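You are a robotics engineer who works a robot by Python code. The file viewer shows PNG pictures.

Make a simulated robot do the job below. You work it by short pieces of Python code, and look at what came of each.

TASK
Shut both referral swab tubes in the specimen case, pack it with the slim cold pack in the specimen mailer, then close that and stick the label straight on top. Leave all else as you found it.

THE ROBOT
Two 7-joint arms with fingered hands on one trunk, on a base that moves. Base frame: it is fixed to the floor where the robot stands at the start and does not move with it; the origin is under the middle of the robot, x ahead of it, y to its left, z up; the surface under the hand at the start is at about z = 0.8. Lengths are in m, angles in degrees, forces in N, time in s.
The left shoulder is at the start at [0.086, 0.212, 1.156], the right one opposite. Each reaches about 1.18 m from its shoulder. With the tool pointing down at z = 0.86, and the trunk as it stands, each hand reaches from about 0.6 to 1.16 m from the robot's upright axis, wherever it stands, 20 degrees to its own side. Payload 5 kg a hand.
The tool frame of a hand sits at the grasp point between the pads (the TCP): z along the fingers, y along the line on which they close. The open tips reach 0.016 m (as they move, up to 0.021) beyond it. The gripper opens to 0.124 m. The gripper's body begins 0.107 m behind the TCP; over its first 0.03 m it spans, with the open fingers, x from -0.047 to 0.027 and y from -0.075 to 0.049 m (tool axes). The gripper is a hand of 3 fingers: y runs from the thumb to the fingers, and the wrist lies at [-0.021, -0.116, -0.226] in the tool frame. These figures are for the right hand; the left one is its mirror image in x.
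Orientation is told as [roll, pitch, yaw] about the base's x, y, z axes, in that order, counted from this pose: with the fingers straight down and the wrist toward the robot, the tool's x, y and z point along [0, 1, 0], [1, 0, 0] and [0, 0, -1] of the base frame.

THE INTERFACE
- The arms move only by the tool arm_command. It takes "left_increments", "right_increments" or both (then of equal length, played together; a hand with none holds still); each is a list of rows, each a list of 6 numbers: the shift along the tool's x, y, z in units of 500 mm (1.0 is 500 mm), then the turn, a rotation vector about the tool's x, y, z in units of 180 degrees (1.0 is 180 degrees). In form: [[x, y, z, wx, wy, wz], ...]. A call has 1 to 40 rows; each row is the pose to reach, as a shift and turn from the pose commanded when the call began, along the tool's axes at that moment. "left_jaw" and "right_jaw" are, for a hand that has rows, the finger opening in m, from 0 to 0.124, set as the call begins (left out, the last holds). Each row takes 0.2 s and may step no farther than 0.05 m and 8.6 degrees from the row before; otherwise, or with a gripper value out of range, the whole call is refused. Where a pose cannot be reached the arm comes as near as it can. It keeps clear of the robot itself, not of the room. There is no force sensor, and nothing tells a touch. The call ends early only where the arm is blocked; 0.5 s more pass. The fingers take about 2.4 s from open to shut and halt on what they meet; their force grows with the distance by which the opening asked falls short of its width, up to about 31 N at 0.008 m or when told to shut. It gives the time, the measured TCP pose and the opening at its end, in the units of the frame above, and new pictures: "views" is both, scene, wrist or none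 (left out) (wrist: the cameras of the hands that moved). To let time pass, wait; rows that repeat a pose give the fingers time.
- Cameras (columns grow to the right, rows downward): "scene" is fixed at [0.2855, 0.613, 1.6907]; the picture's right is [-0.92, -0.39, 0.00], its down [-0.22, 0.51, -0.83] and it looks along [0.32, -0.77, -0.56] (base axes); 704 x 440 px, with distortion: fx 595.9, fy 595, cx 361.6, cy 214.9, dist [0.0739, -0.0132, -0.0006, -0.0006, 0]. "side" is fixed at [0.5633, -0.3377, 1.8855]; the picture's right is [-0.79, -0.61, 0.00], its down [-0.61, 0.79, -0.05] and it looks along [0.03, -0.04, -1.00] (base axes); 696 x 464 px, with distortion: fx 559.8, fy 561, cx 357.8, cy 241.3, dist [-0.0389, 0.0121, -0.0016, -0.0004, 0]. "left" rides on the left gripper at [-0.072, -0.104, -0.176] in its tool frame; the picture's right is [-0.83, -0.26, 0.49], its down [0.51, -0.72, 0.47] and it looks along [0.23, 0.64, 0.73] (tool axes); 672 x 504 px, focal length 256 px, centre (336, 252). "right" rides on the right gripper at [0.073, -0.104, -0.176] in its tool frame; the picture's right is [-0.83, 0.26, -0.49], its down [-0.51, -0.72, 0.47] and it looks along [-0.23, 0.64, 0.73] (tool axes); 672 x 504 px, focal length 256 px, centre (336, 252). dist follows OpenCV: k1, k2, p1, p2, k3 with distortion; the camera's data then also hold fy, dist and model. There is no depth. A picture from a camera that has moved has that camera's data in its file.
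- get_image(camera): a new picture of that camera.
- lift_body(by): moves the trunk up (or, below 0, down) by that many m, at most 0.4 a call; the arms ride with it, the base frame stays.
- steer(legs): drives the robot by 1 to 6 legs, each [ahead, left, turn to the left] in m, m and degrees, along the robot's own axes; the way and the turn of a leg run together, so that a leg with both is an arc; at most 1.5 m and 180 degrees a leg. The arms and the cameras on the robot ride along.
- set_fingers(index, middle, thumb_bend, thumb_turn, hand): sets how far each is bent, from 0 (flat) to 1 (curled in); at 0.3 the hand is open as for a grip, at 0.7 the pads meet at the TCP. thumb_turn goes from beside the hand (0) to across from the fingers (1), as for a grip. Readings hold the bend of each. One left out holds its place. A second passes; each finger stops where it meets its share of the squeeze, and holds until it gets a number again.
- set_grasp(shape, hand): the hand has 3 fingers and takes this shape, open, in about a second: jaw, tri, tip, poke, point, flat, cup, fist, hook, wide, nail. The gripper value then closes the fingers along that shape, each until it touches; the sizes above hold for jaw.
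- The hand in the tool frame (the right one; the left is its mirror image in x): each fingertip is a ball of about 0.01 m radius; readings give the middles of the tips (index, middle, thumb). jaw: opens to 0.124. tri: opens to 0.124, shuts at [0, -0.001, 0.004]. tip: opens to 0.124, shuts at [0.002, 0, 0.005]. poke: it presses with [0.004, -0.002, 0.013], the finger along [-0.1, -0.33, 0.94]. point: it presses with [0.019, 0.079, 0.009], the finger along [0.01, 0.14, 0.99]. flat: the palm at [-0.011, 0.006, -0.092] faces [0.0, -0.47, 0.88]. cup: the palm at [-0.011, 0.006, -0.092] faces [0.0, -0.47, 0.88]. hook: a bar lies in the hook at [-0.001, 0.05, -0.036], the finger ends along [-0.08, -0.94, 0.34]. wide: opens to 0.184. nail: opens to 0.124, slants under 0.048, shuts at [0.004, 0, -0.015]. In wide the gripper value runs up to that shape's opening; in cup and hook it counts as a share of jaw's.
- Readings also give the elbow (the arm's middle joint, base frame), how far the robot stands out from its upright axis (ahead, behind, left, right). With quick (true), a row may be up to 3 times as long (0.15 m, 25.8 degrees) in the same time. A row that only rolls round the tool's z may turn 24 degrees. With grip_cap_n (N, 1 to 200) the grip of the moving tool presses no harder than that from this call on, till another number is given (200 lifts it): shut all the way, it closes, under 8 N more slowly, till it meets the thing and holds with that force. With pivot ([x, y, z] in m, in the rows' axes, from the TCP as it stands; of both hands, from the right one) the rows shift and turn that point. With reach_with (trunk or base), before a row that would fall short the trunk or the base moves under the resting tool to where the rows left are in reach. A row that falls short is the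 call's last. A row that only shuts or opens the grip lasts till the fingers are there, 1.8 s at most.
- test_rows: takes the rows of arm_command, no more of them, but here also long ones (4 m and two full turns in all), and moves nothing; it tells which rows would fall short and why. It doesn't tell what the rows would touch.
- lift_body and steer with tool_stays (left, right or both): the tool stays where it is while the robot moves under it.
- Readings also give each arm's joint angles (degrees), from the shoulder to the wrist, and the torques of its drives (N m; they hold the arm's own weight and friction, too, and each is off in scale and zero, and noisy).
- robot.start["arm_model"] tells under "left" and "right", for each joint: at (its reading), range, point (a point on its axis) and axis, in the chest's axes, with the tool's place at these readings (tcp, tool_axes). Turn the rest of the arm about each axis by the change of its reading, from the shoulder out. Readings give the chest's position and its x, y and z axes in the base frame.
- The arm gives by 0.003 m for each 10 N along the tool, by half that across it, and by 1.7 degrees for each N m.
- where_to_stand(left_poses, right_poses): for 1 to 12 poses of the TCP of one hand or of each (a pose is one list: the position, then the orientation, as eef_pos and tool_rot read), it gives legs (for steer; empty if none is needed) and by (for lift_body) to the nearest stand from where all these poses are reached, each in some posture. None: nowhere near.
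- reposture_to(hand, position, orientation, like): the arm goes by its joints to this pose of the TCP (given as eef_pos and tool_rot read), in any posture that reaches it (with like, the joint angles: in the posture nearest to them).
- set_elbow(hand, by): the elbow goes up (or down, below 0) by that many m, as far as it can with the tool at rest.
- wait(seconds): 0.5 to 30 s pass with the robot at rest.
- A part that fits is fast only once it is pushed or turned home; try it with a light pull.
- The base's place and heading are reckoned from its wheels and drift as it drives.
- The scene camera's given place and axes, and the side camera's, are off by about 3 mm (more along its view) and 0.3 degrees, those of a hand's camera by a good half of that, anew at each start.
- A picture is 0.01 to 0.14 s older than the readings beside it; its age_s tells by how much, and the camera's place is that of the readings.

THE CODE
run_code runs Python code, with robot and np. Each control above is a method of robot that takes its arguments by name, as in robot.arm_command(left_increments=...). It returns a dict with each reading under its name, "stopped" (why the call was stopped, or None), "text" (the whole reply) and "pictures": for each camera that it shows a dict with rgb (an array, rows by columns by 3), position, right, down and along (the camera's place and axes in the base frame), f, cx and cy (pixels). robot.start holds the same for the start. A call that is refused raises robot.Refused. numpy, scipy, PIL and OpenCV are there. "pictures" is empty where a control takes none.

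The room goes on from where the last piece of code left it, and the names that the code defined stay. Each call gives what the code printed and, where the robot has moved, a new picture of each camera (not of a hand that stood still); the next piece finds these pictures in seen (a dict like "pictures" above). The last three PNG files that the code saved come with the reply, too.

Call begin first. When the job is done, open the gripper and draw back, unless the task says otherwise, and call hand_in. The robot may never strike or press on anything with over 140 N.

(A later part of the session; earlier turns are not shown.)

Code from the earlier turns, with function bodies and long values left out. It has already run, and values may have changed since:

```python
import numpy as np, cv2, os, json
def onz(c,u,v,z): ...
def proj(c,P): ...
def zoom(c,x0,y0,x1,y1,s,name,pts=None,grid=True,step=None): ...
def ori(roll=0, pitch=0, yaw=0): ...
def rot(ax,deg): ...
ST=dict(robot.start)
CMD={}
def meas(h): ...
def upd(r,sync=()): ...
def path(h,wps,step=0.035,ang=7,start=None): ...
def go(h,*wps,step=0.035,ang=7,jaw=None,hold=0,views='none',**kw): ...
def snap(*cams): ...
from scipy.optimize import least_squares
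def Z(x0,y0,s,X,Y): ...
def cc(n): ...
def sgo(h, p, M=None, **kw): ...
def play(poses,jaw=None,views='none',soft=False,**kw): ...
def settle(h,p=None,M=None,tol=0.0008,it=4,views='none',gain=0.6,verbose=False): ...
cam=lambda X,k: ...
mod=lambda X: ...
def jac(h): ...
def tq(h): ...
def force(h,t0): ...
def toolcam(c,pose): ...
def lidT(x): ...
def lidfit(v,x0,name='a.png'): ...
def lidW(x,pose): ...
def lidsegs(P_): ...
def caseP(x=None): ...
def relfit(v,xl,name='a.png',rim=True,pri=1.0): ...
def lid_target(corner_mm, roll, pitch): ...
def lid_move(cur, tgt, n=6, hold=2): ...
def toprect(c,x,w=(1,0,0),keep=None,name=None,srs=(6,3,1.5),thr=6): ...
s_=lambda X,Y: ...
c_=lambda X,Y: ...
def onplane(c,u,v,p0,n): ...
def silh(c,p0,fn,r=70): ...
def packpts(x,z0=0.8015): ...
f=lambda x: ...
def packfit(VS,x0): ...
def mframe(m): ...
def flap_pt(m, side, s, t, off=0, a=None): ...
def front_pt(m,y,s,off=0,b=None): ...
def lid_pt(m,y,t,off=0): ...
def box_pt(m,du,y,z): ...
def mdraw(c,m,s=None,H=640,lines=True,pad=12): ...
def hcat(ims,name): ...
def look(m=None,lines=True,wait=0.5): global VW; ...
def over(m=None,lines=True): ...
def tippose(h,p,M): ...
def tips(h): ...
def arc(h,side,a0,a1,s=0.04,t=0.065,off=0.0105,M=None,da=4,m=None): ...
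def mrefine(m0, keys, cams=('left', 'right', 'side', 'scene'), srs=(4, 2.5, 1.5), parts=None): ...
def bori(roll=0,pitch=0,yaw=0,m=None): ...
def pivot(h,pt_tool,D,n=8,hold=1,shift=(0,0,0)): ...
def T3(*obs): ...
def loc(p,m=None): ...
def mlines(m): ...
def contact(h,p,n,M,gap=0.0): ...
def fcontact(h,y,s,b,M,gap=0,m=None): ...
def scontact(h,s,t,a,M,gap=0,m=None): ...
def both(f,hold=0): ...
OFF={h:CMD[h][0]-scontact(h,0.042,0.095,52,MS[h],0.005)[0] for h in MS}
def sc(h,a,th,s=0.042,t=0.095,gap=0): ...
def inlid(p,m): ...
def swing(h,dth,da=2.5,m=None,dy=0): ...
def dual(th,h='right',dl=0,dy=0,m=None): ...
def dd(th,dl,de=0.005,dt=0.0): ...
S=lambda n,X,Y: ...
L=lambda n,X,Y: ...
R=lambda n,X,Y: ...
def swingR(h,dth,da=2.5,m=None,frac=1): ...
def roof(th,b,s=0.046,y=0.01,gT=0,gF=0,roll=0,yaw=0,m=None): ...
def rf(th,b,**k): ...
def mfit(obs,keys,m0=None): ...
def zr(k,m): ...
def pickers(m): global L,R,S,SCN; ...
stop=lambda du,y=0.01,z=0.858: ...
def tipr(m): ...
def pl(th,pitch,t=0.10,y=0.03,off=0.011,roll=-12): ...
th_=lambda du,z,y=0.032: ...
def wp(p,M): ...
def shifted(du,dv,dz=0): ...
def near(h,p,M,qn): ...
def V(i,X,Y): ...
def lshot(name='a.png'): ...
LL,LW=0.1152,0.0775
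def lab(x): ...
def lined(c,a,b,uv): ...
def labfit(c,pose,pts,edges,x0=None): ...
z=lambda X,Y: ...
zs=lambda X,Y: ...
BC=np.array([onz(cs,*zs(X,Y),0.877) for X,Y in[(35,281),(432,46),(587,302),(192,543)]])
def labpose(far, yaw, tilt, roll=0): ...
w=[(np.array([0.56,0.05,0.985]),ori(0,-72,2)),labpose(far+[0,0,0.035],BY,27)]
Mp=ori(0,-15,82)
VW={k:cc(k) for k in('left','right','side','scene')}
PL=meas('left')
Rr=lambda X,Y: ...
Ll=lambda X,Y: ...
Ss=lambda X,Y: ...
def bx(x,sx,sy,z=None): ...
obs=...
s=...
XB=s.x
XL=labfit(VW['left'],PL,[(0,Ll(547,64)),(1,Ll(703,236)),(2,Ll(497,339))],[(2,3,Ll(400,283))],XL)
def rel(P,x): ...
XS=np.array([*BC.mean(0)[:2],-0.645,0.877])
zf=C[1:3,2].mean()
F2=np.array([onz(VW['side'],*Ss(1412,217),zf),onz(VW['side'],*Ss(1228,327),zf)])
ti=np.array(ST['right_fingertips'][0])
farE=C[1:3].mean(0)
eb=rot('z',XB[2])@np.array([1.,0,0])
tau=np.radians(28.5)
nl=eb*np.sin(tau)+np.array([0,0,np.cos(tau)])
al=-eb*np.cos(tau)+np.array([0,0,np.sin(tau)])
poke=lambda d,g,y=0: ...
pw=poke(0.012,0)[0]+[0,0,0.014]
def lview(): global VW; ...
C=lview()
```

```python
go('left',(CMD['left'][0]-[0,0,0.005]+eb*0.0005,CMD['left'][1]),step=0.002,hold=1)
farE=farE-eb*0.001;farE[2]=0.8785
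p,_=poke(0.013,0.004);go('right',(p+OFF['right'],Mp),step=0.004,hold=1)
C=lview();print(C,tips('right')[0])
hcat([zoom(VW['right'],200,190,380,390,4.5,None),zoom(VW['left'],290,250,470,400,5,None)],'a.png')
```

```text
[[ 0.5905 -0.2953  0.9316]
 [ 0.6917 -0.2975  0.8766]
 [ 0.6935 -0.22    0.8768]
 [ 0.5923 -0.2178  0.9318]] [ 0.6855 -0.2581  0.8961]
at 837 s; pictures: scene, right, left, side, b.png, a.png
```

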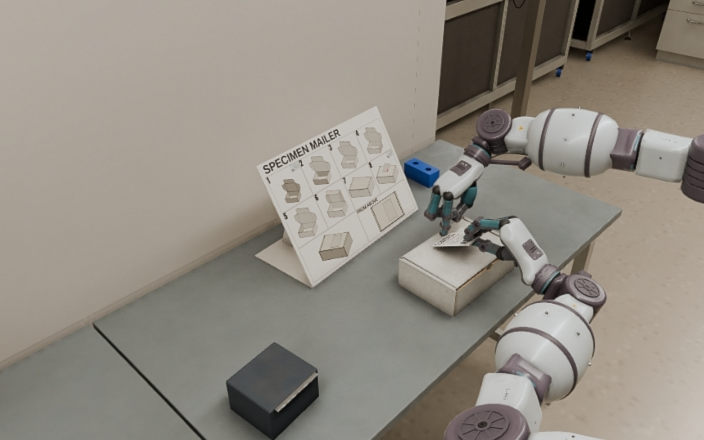

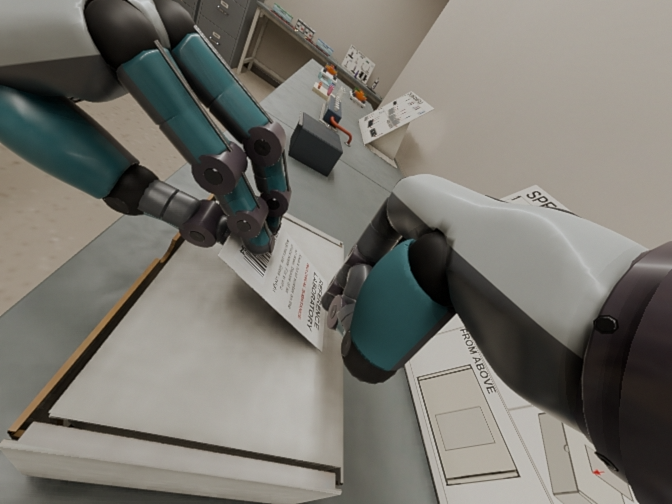

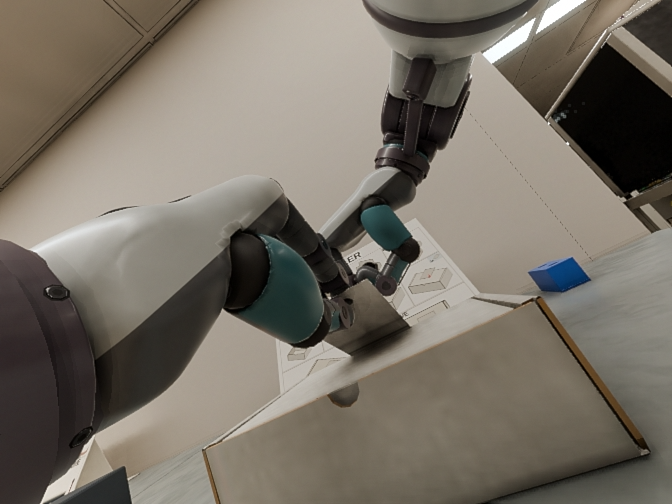

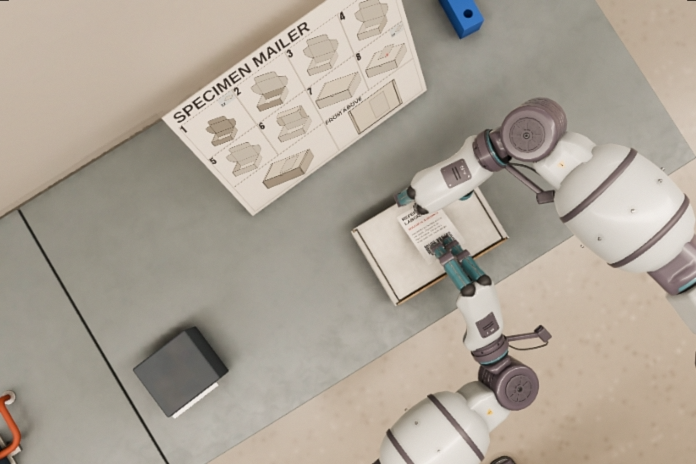

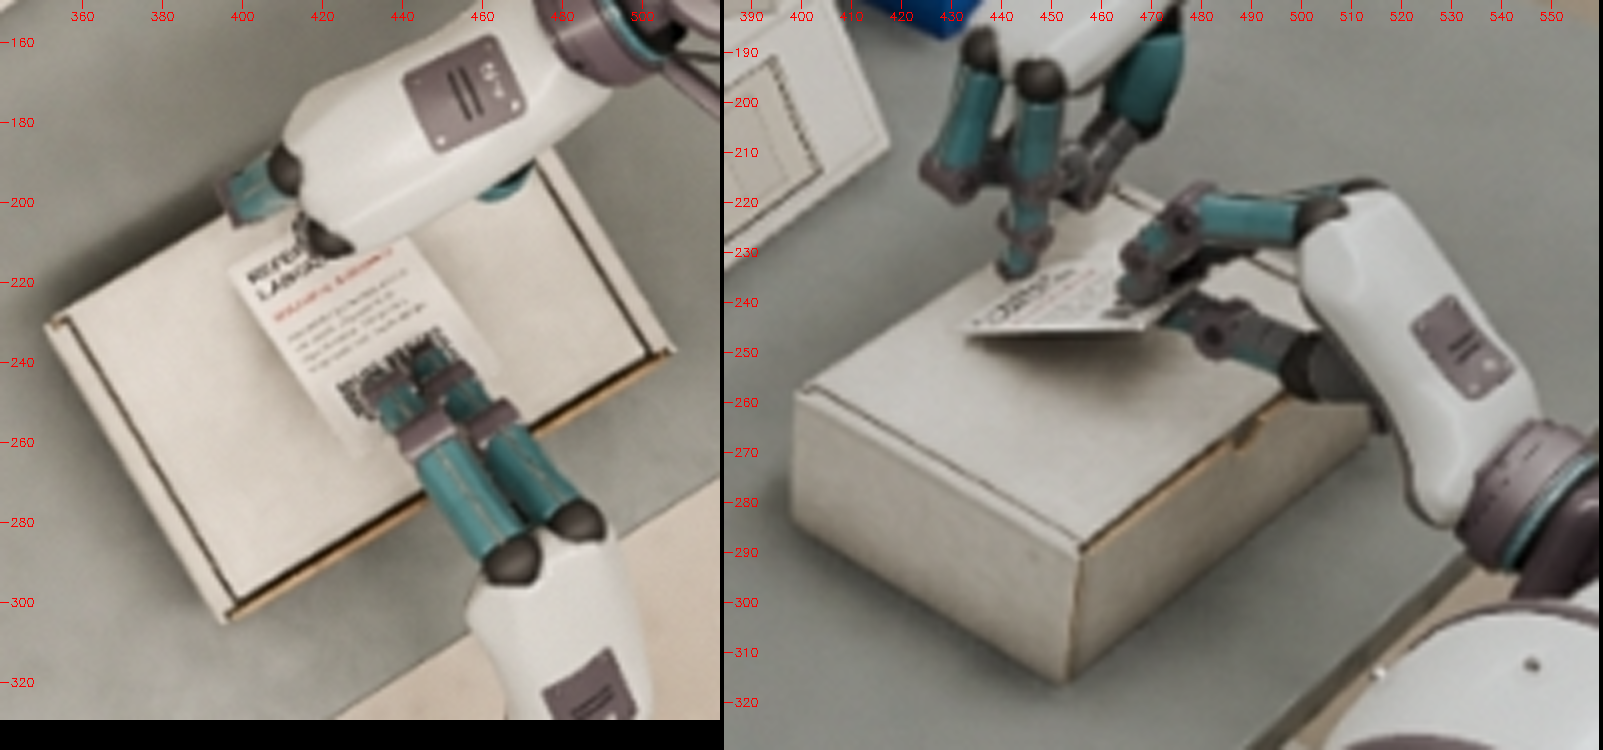

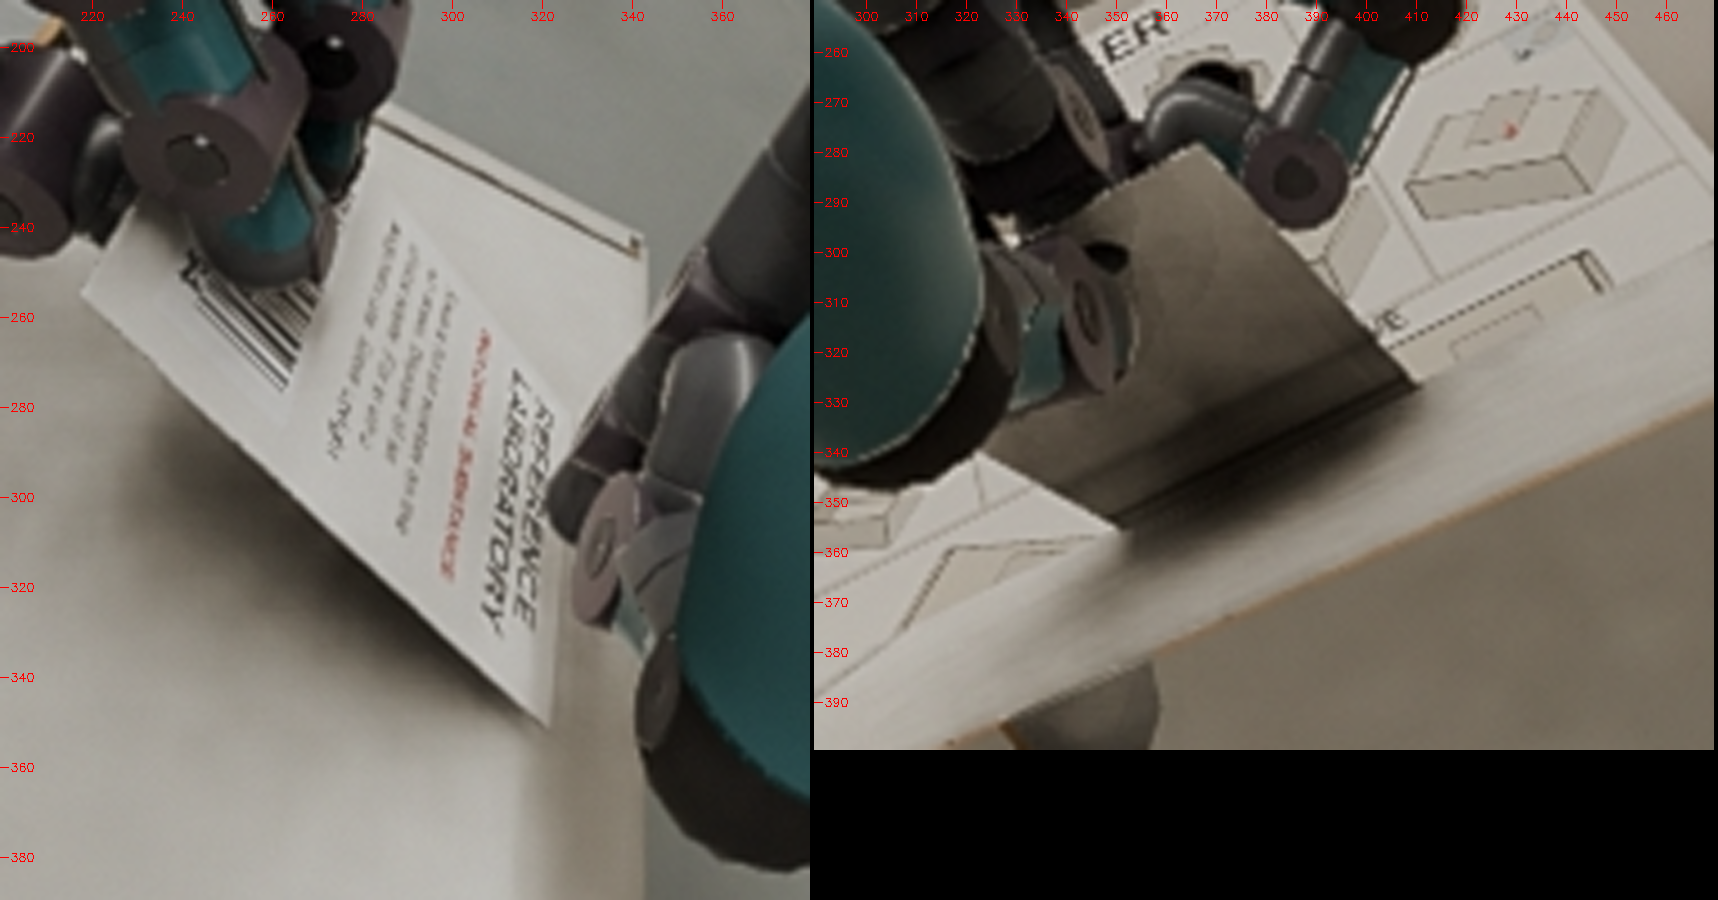

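```python
Rr=lambda X,Y:np.array(Z(200,190,4.5,X,Y));cr=VW['right']
def wl(x):
    Rm=rot('z',x[3])@ori(0,-(90-x[4]),0)@rot('z',x[5]);return np.array([[-LW/2,0,-LL],[-LW/2,0,0],[LW/2,0,0],[LW/2,0,-LL]])@Rm.T+x[:3],Rm
def f(x):
    C,_=wl(x);return np.r_[proj(cr,C[0])[0]-Rr(81,291),proj(cr,C[1])[0]-Rr(549,729),lined(cr,C[2],C[3],Rr(430,235)),lined(cr,C[2],C[3],Rr(520,335)),lined(cr,C[1],C[2],Rr(552,570)),lined(cr,C[0],C[3],Rr(125,215)),(x[4]-28.6)*0.5,x[5]*0.5]
s=least_squares(f,[0.692,-0.257,0.878,-1,28.5,0],x_scale=[.001]*3+[1]*3);print(s.x,s.fun.round(1))
C,Rm=wl(s.x);d=tips('right')[0]-s.x[:3];print('tip in label frame',Rm.T@d)
zl=s.x[2]
e1,e2=onz(cr,*Rr(648,720),zl),onz(cr,*Rr(646,240),zl);print(e1,e2,np.degrees(np.arctan2(-(e2-e1)[0],(e2-e1)[1])))
n=np.cross(e2-e1,[0,0,1]);n/=np.linalg.norm(n);print('to rear edge',(e1-C[1:3])@n)
hcat([zoom(VW['scene'],420,215,480,260,14,None),zoom(VW['side'],385,195,470,275,9,None)],'a.png')
```

```text
[ 0.6901 -0.252   0.8761  0.5676 30.0738  0.854 ] [ 0.   0.1 -0.4 -0.4 -0.7  1.5 -1.2  0.2  0.7  0.4]
tip in label frame [-0.0059  0.015  -0.0141]
[ 0.7116 -0.2829  0.8761] [ 0.7128 -0.1342  0.8761] -0.4400013777492622
to rear edge [0.0213 0.0221]
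at 837 s; pictures: a.png
```

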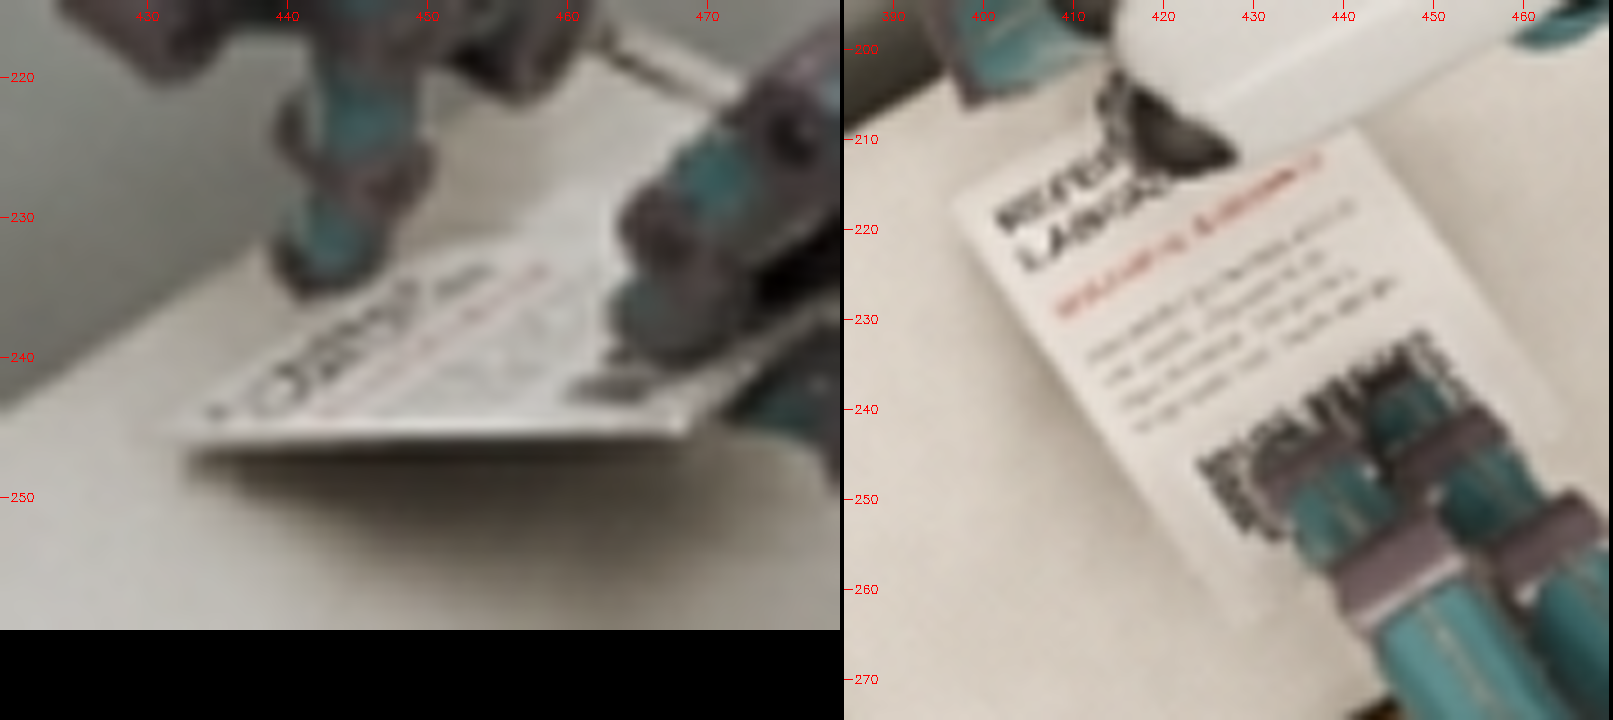

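```python
go('right',(CMD['right'][0]+[0,0.004,0]-nl*0.002,Mp),step=0.003,hold=2)
t1=tq('right');f0=np.array(ST['right_fingertips'][0]);print(f0)
for k in range(4):
    go('right',(CMD['right'][0]-np.array([0,0,0.0017]),Mp),hold=2)
    print(k,force('right',t1),(np.array(ST['right_fingertips'][0])-f0)*1000,(Rm.T@(tips('right')[0]-s.x[:3])).round(4),((meas('right')[0]-CMD['right'][0])*1000).round(1))
    if np.linalg.norm(np.array(ST['right_fingertips'][0])-f0)>0.00035:break
C=lview()
hcat([zoom(VW['scene'],420,215,480,260,14,None),zoom(VW['right'],200,190,380,390,4.5,None)],'a.png')
```

```text
[0.0051 0.0001 0.0048]
0 [-0.0093  0.2617 -0.2355] [0. 0. 0.] [-0.0038  0.0122 -0.0119] [ 0.3 -1.8 -0.9]
1 [-0.1631 -0.1367  0.2419] [0. 0. 0.] [-0.002   0.0108 -0.0123] [-0.7  0.  -0.2]
2 [-0.0051  0.0028  0.2278] [0. 0. 0.] [-0.0017  0.0076 -0.0119] [-2.1  0.4 -1.5]
3 [ 0.9086 -0.1085  4.2683] [ 0.   0.2 -0.8] [-0.0014  0.008  -0.0124] [-2.3  0.6  0. ]
at 841 s; pictures: scene, right, side, b.png, a.png
```

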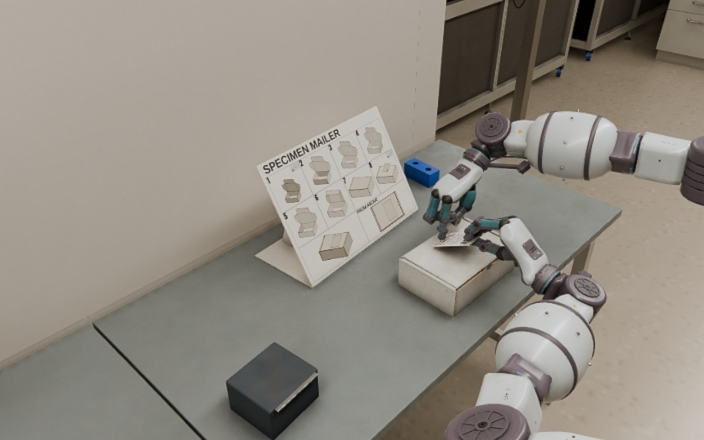

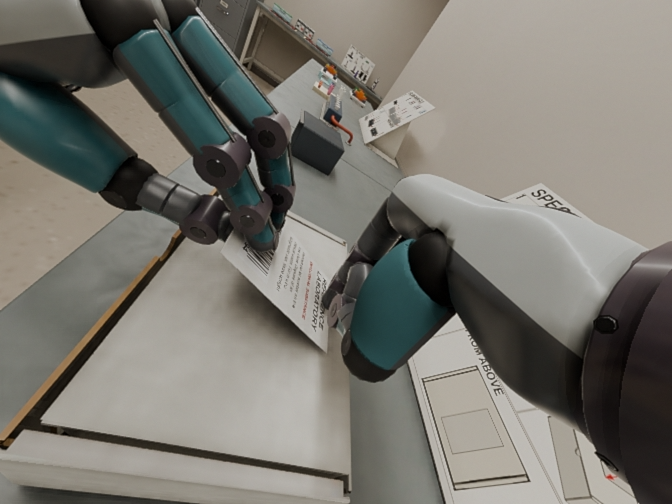

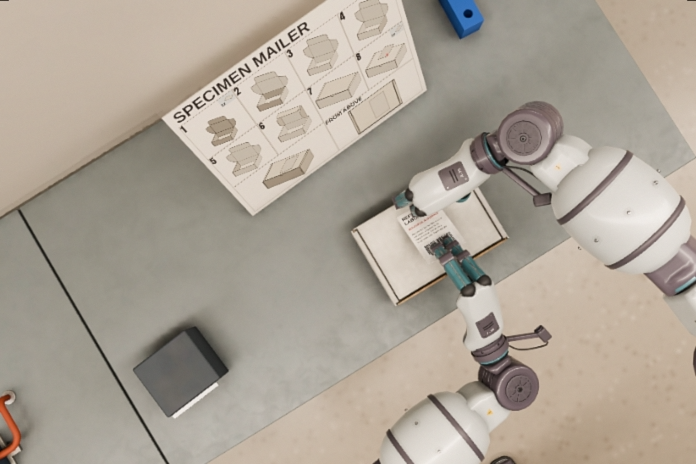

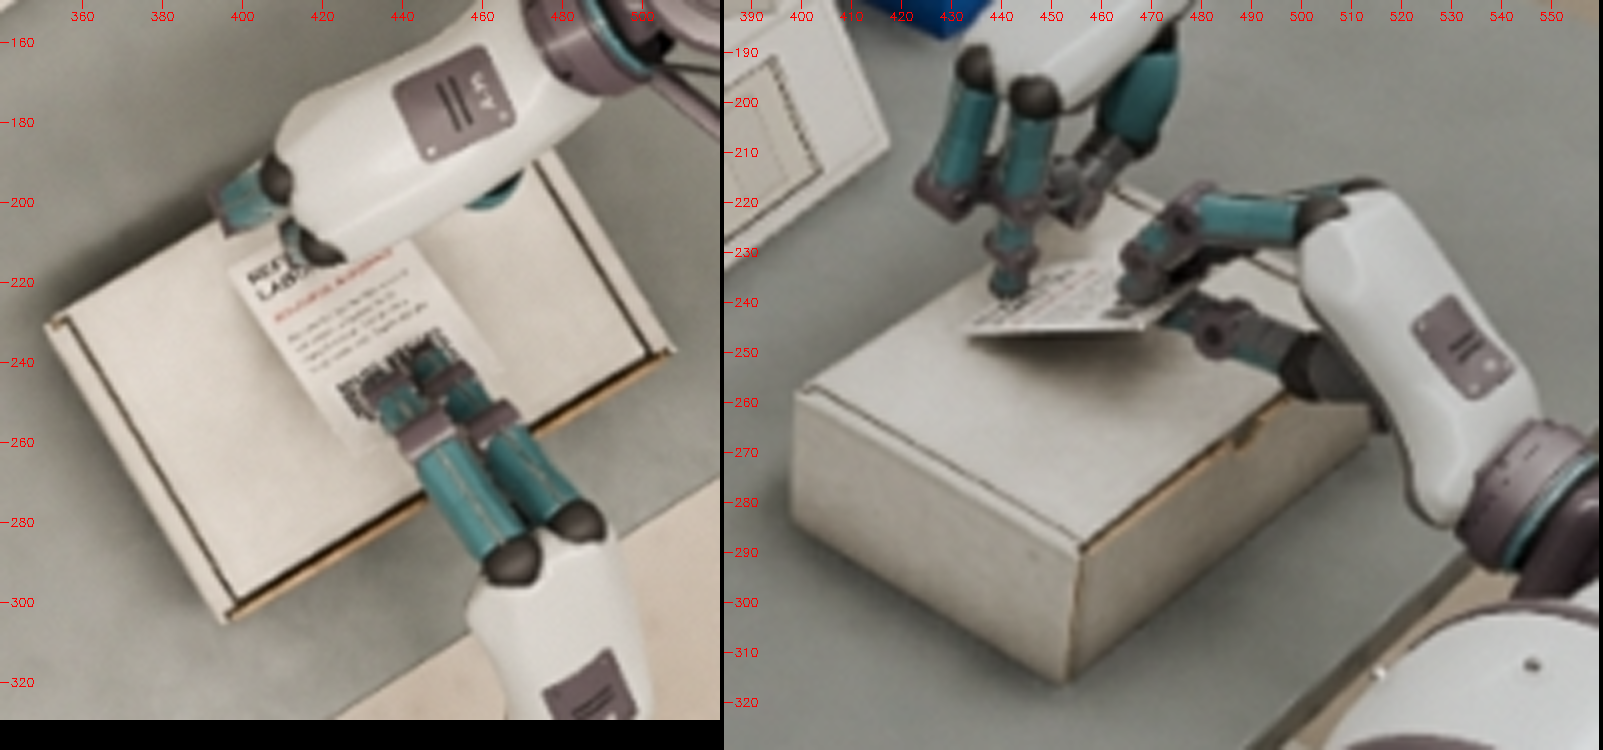

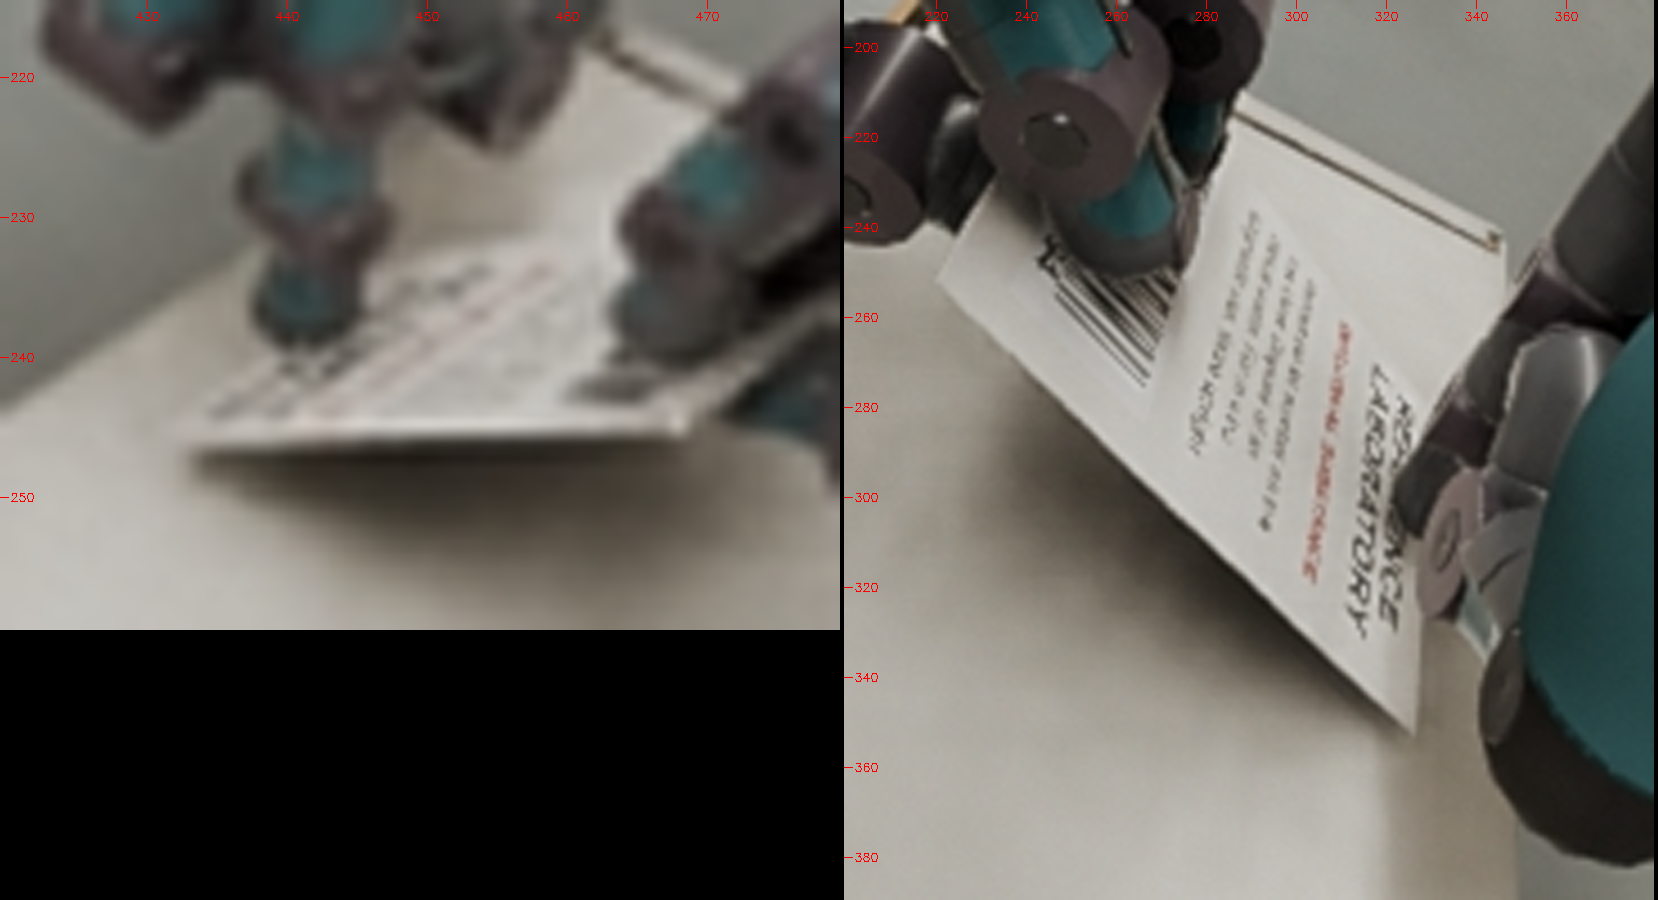

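```python
print({k:v for k,v in ST.items() if 'bend' in k or 'finger' in k})
upd(robot.set_fingers(index=0.56,middle=0.56,hand='left'));print(ST['left_fingertips'],{k:v for k,v in ST.items() if 'bend' in k})
print(force('right',t1),(np.array(ST['right_fingertips'][0])-f0)*1000)
go('left',(CMD['left'][0]-eb*0.012,CMD['left'][1]),step=0.002,hold=1)
print(force('right',t1),(np.array(ST['right_fingertips'][0])-f0)*1000,ST['left_fingertips'])
C=lview()
hcat([zoom(VW['scene'],420,205,500,265,10,None),zoom(VW['right'],170,190,380,390,4.5,None)],'a.png')
```

```text
{'left_bend': [0.7, 0.71, 0.7, 1.0], 'left_fingertips': [[-0.008, 0.0055, 0.0048], [0.015, 0.0076, 0.0054], [0.0006, -0.009, 0.0026]], 'right_bend': [0.71, 0.93, 1.0, 1.0], 'right_fingertips': [[0.0045, 0.0018, 0.0049], [-0.0129, -0.0039, -0.0569], [0.0084, -0.0036, -0.05]]}
[[-0.0074, 0.0204, 0.0083], [0.0158, 0.0209, 0.0042], [-0.0005, -0.0092, 0.0019]] {'left_bend': [0.61, 0.62, 0.73, 1.0], 'right_bend': [0.7, 0.93, 1.0, 1.0]}
[1.3354 1.4165 2.4375] [-0.1  0.9 -1. ]
[0.8604 1.176  2.7143] [-1.6  0.6 -0.3] [[-0.0071, 0.0273, 0.0064], [0.015, 0.0291, 0.0054], [0.0001, -0.0096, 0.0037]]
at 845 s; pictures: scene, left, side, b.png, a.png
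```

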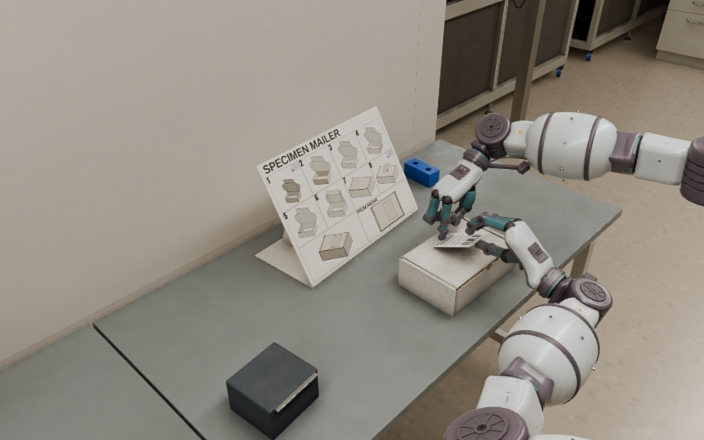

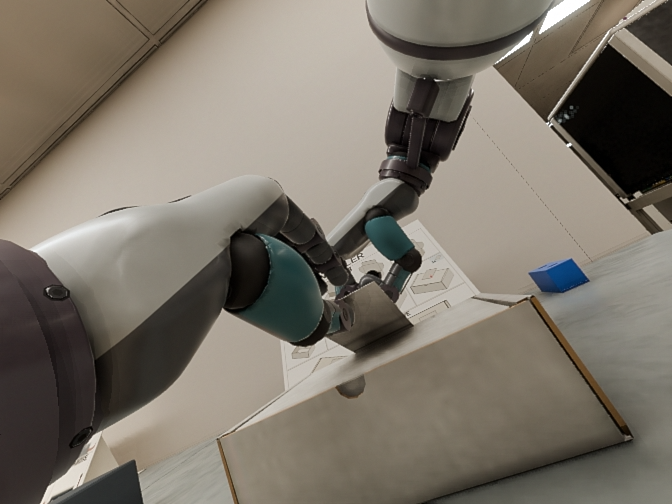

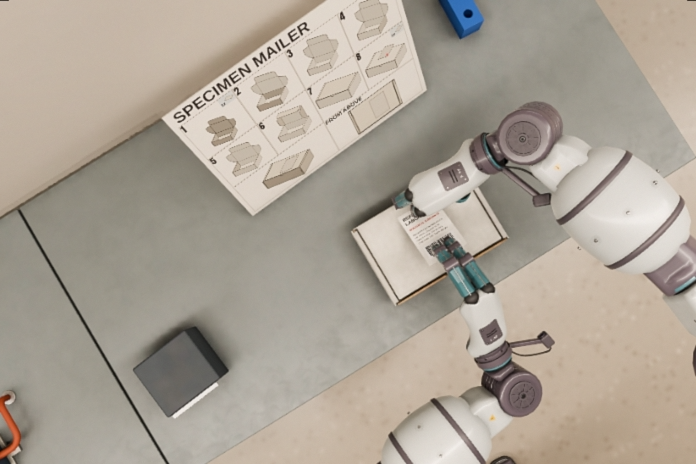

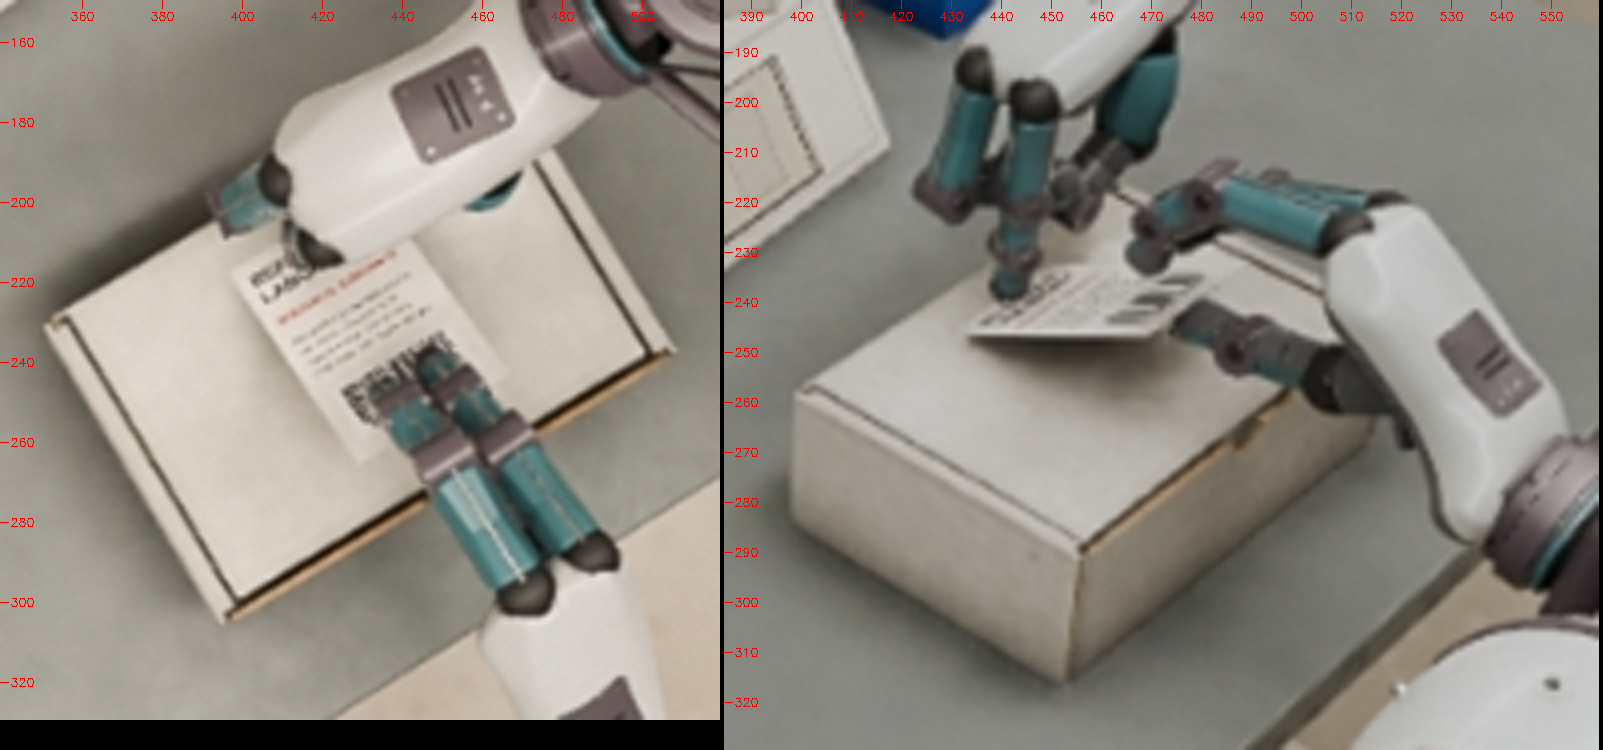

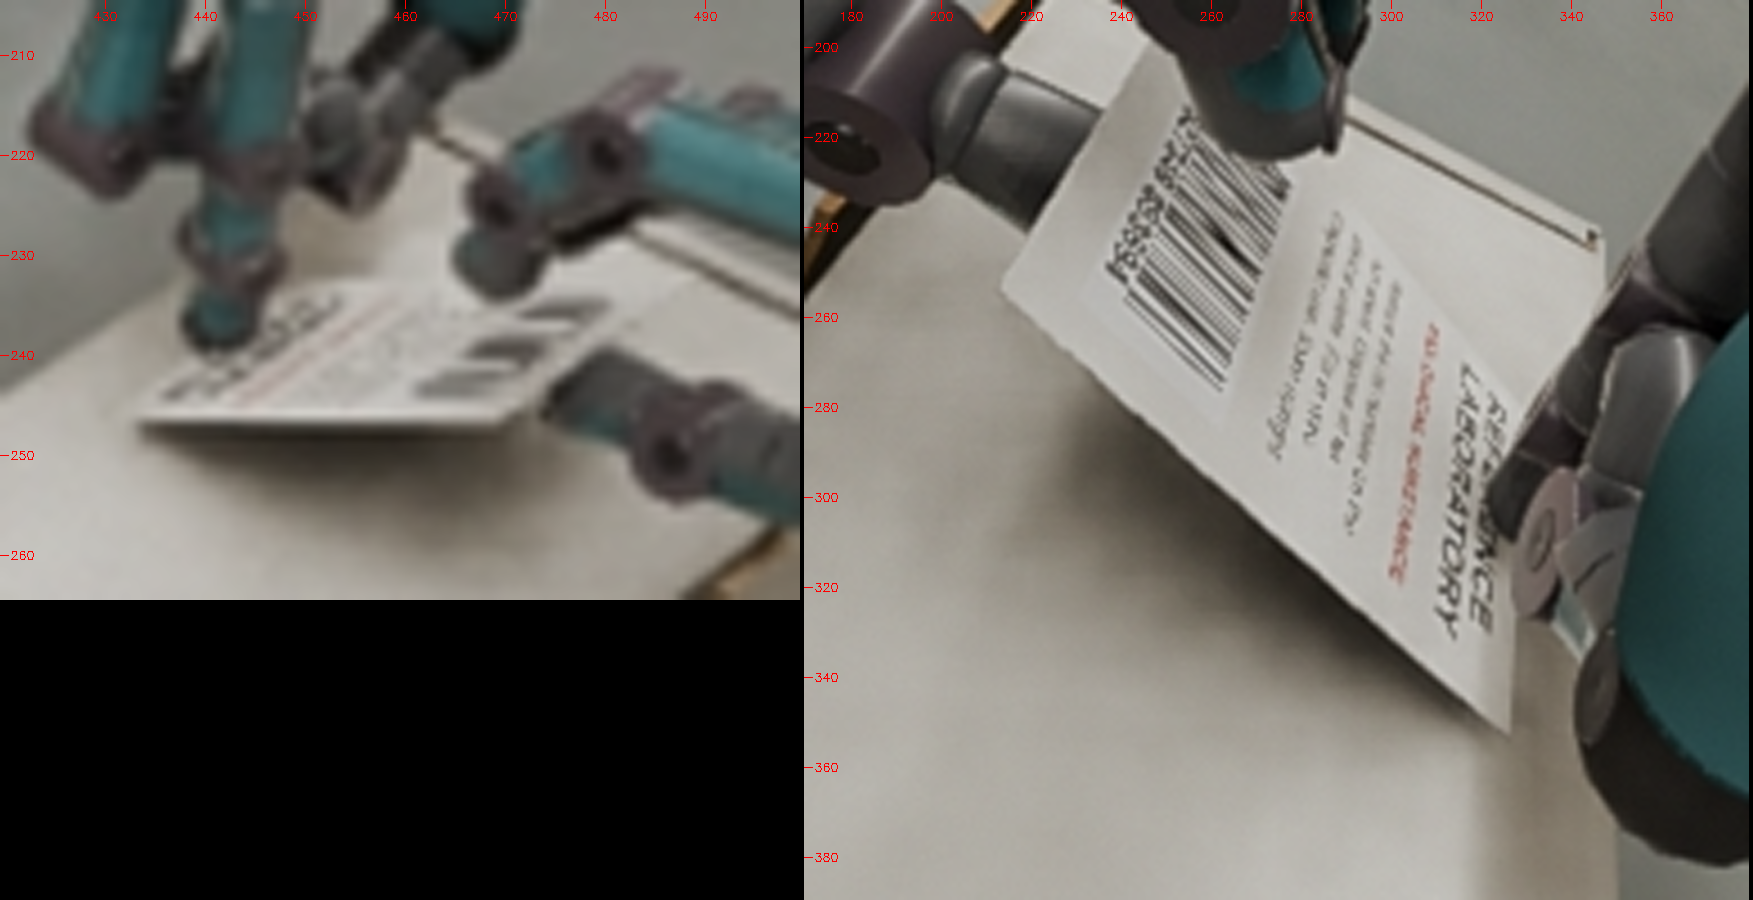

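```python
pl_=path('left',[(CMD['left'][0]-eb*0.026,CMD['left'][1])],0.0015,5)
pr_=[(CMD['right'][0]-np.array([0,0,0.0006])*min(1,(k+1)/5),Mp) for k in range(len(pl_))]
play({'left':pl_,'right':pr_})
C=lview();print(force('right',t1))
hcat([zoom(VW['scene'],400,205,520,300,7,None),zoom(VW['right'],120,190,380,420,4,None)],'a.png')
```

```text
[ 0.2396  0.6663 -0.3075]
at 850 s; pictures: scene, left, side, b.png, a.png
```

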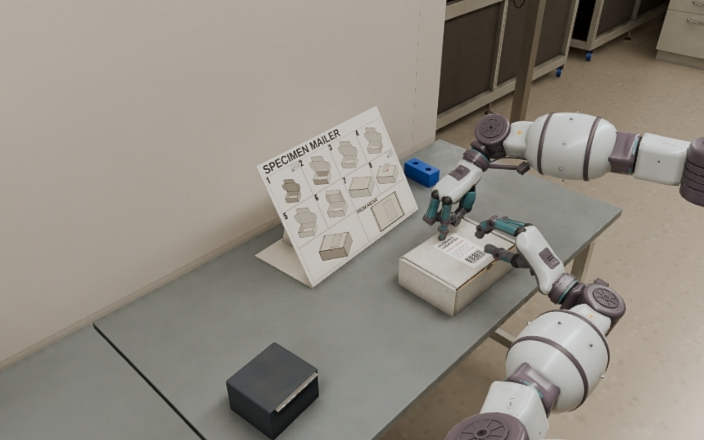

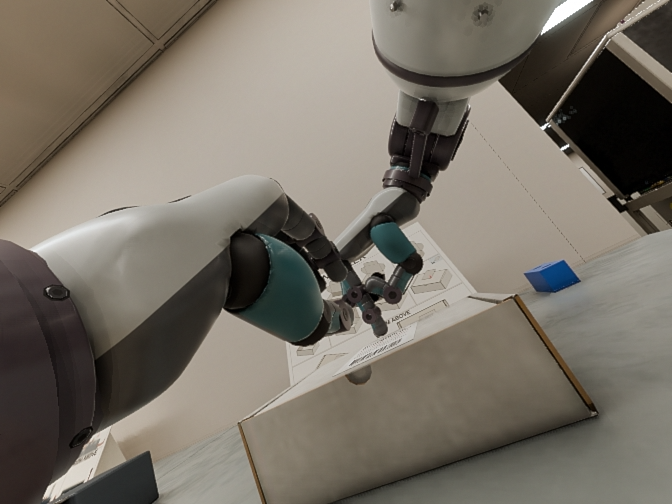

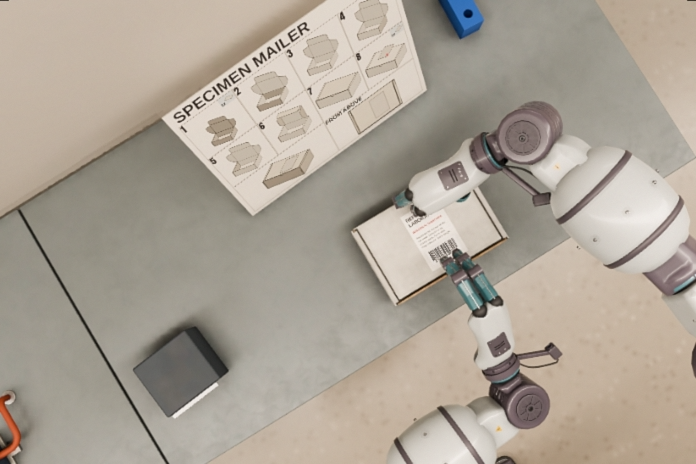

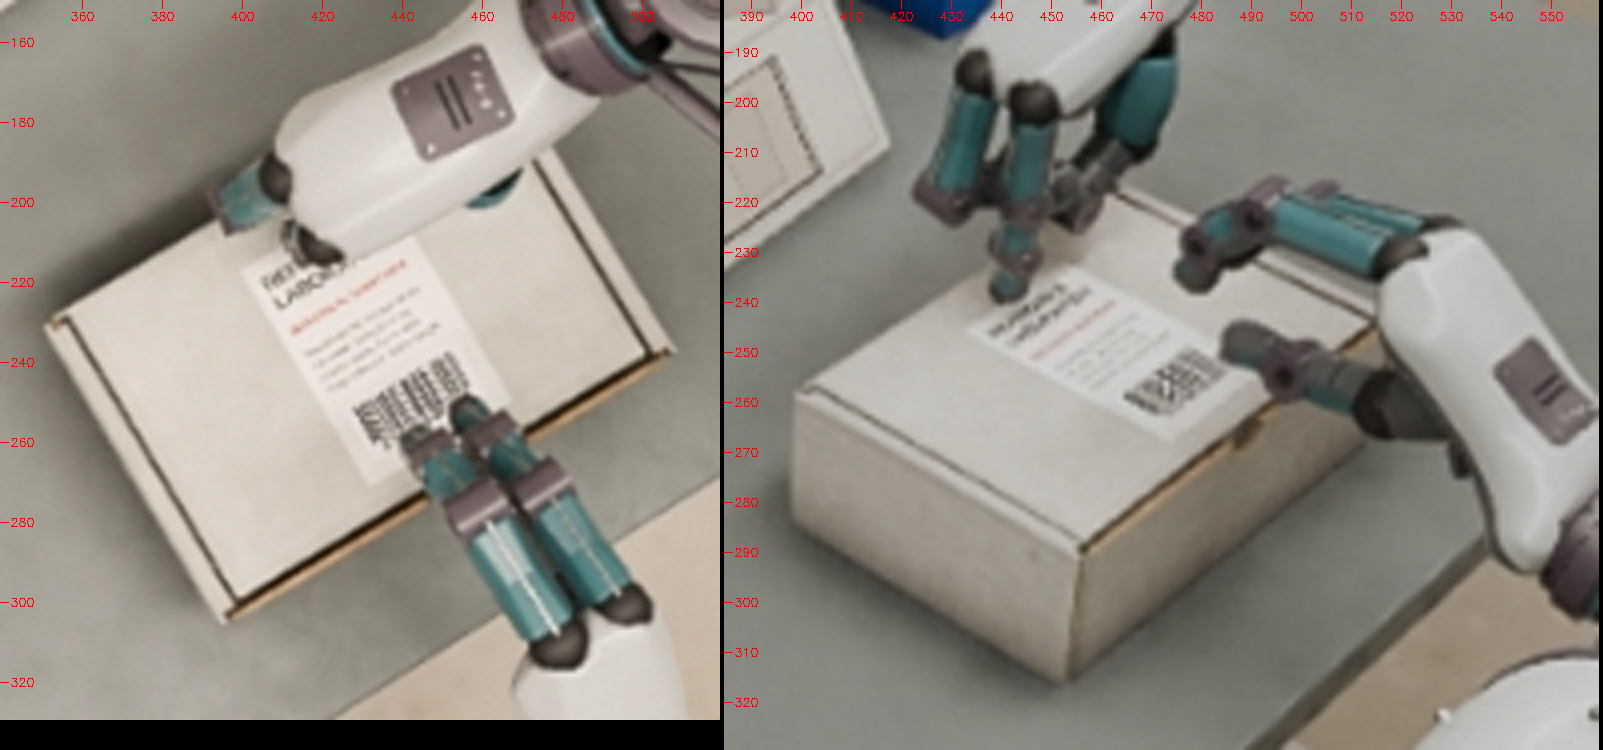

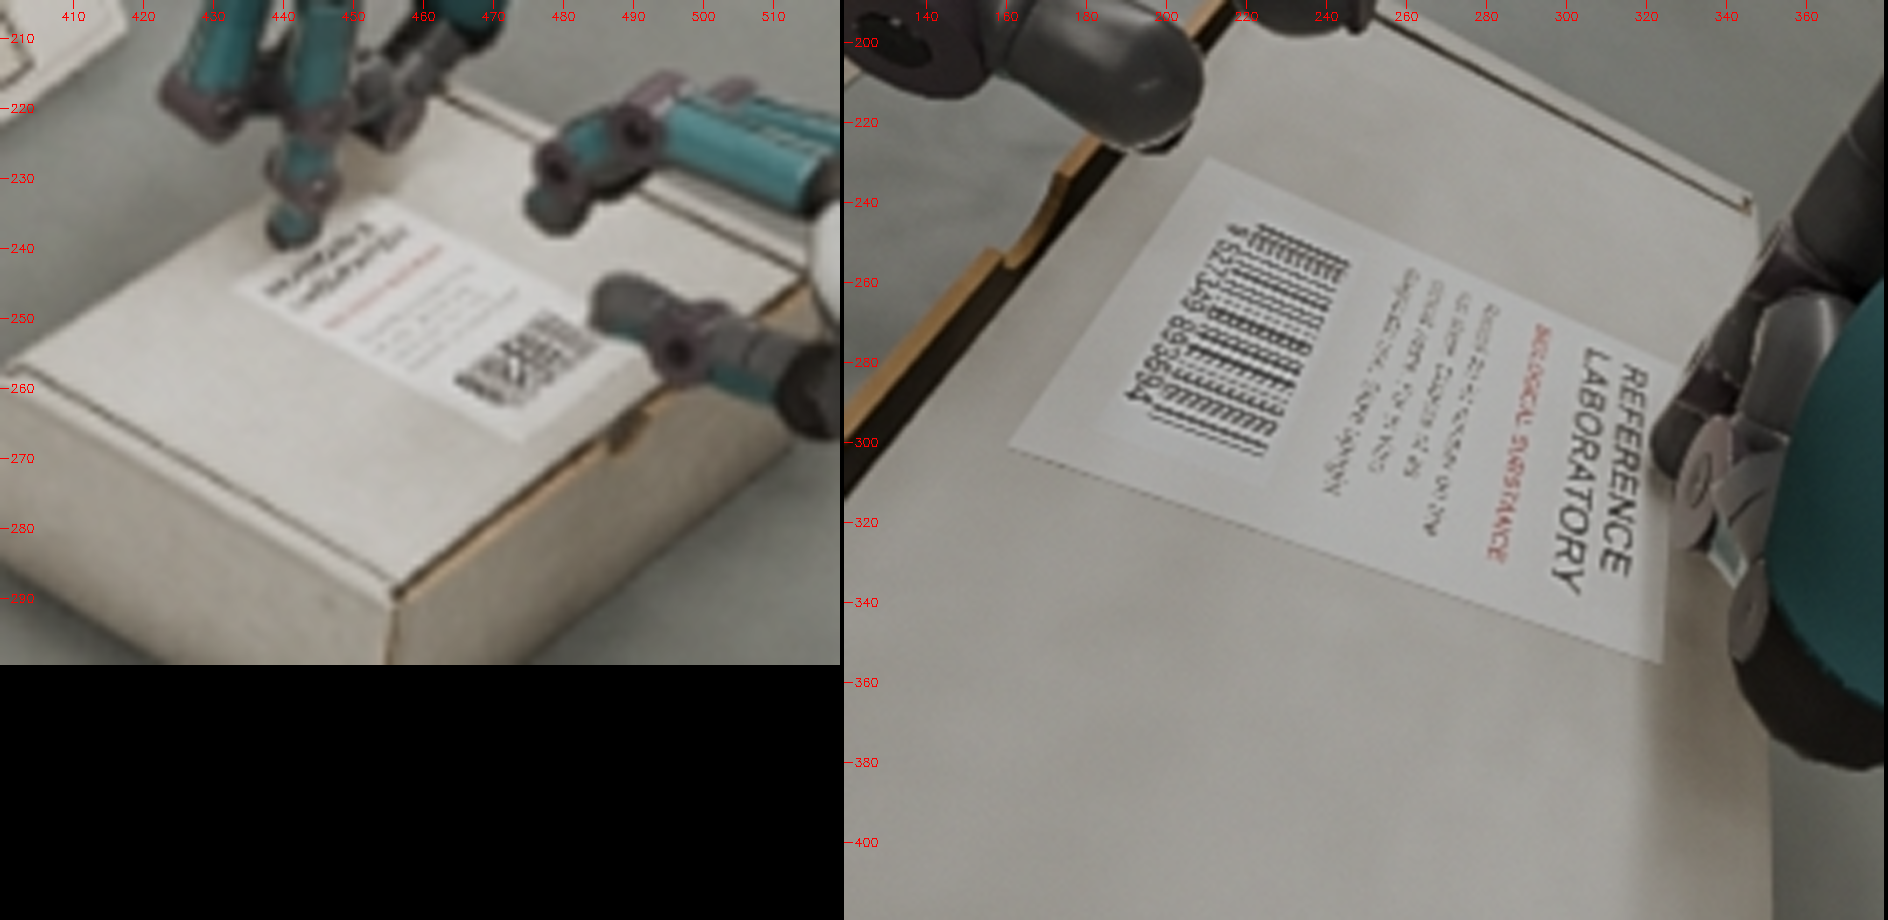

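```python
go('left',(CMD['left'][0]-eb*0.05+[0,0,0.03],CMD['left'][1]),(np.array([0.46,-0.12,1.02]),ori(-5,-55,0)),step=0.025)
PRh=CMD['right'][0].copy()
go('right',(PRh+[0,0,0.02],Mp),(PRh+[0.02,-0.13,0.07],Mp),step=0.02,hold=1)
upd(robot.wait(seconds=0.8));snap('right','side','scene');VW.update({k:cc(k) for k in('right','side','scene')})
c=VW['side'];im=zoom(c,340,150,520,315,6,None);im2=np.clip((im.astype(float)-150)*2.6,0,255).astype(np.uint8)
hcat([im2,np.clip((zoom(VW['right'],130,190,340,400,3.8,None).astype(float)-90)*2,0,255).astype(np.uint8)],'a.png')
```

```text
at 855 s; pictures: scene, right, left, side, a.png
```

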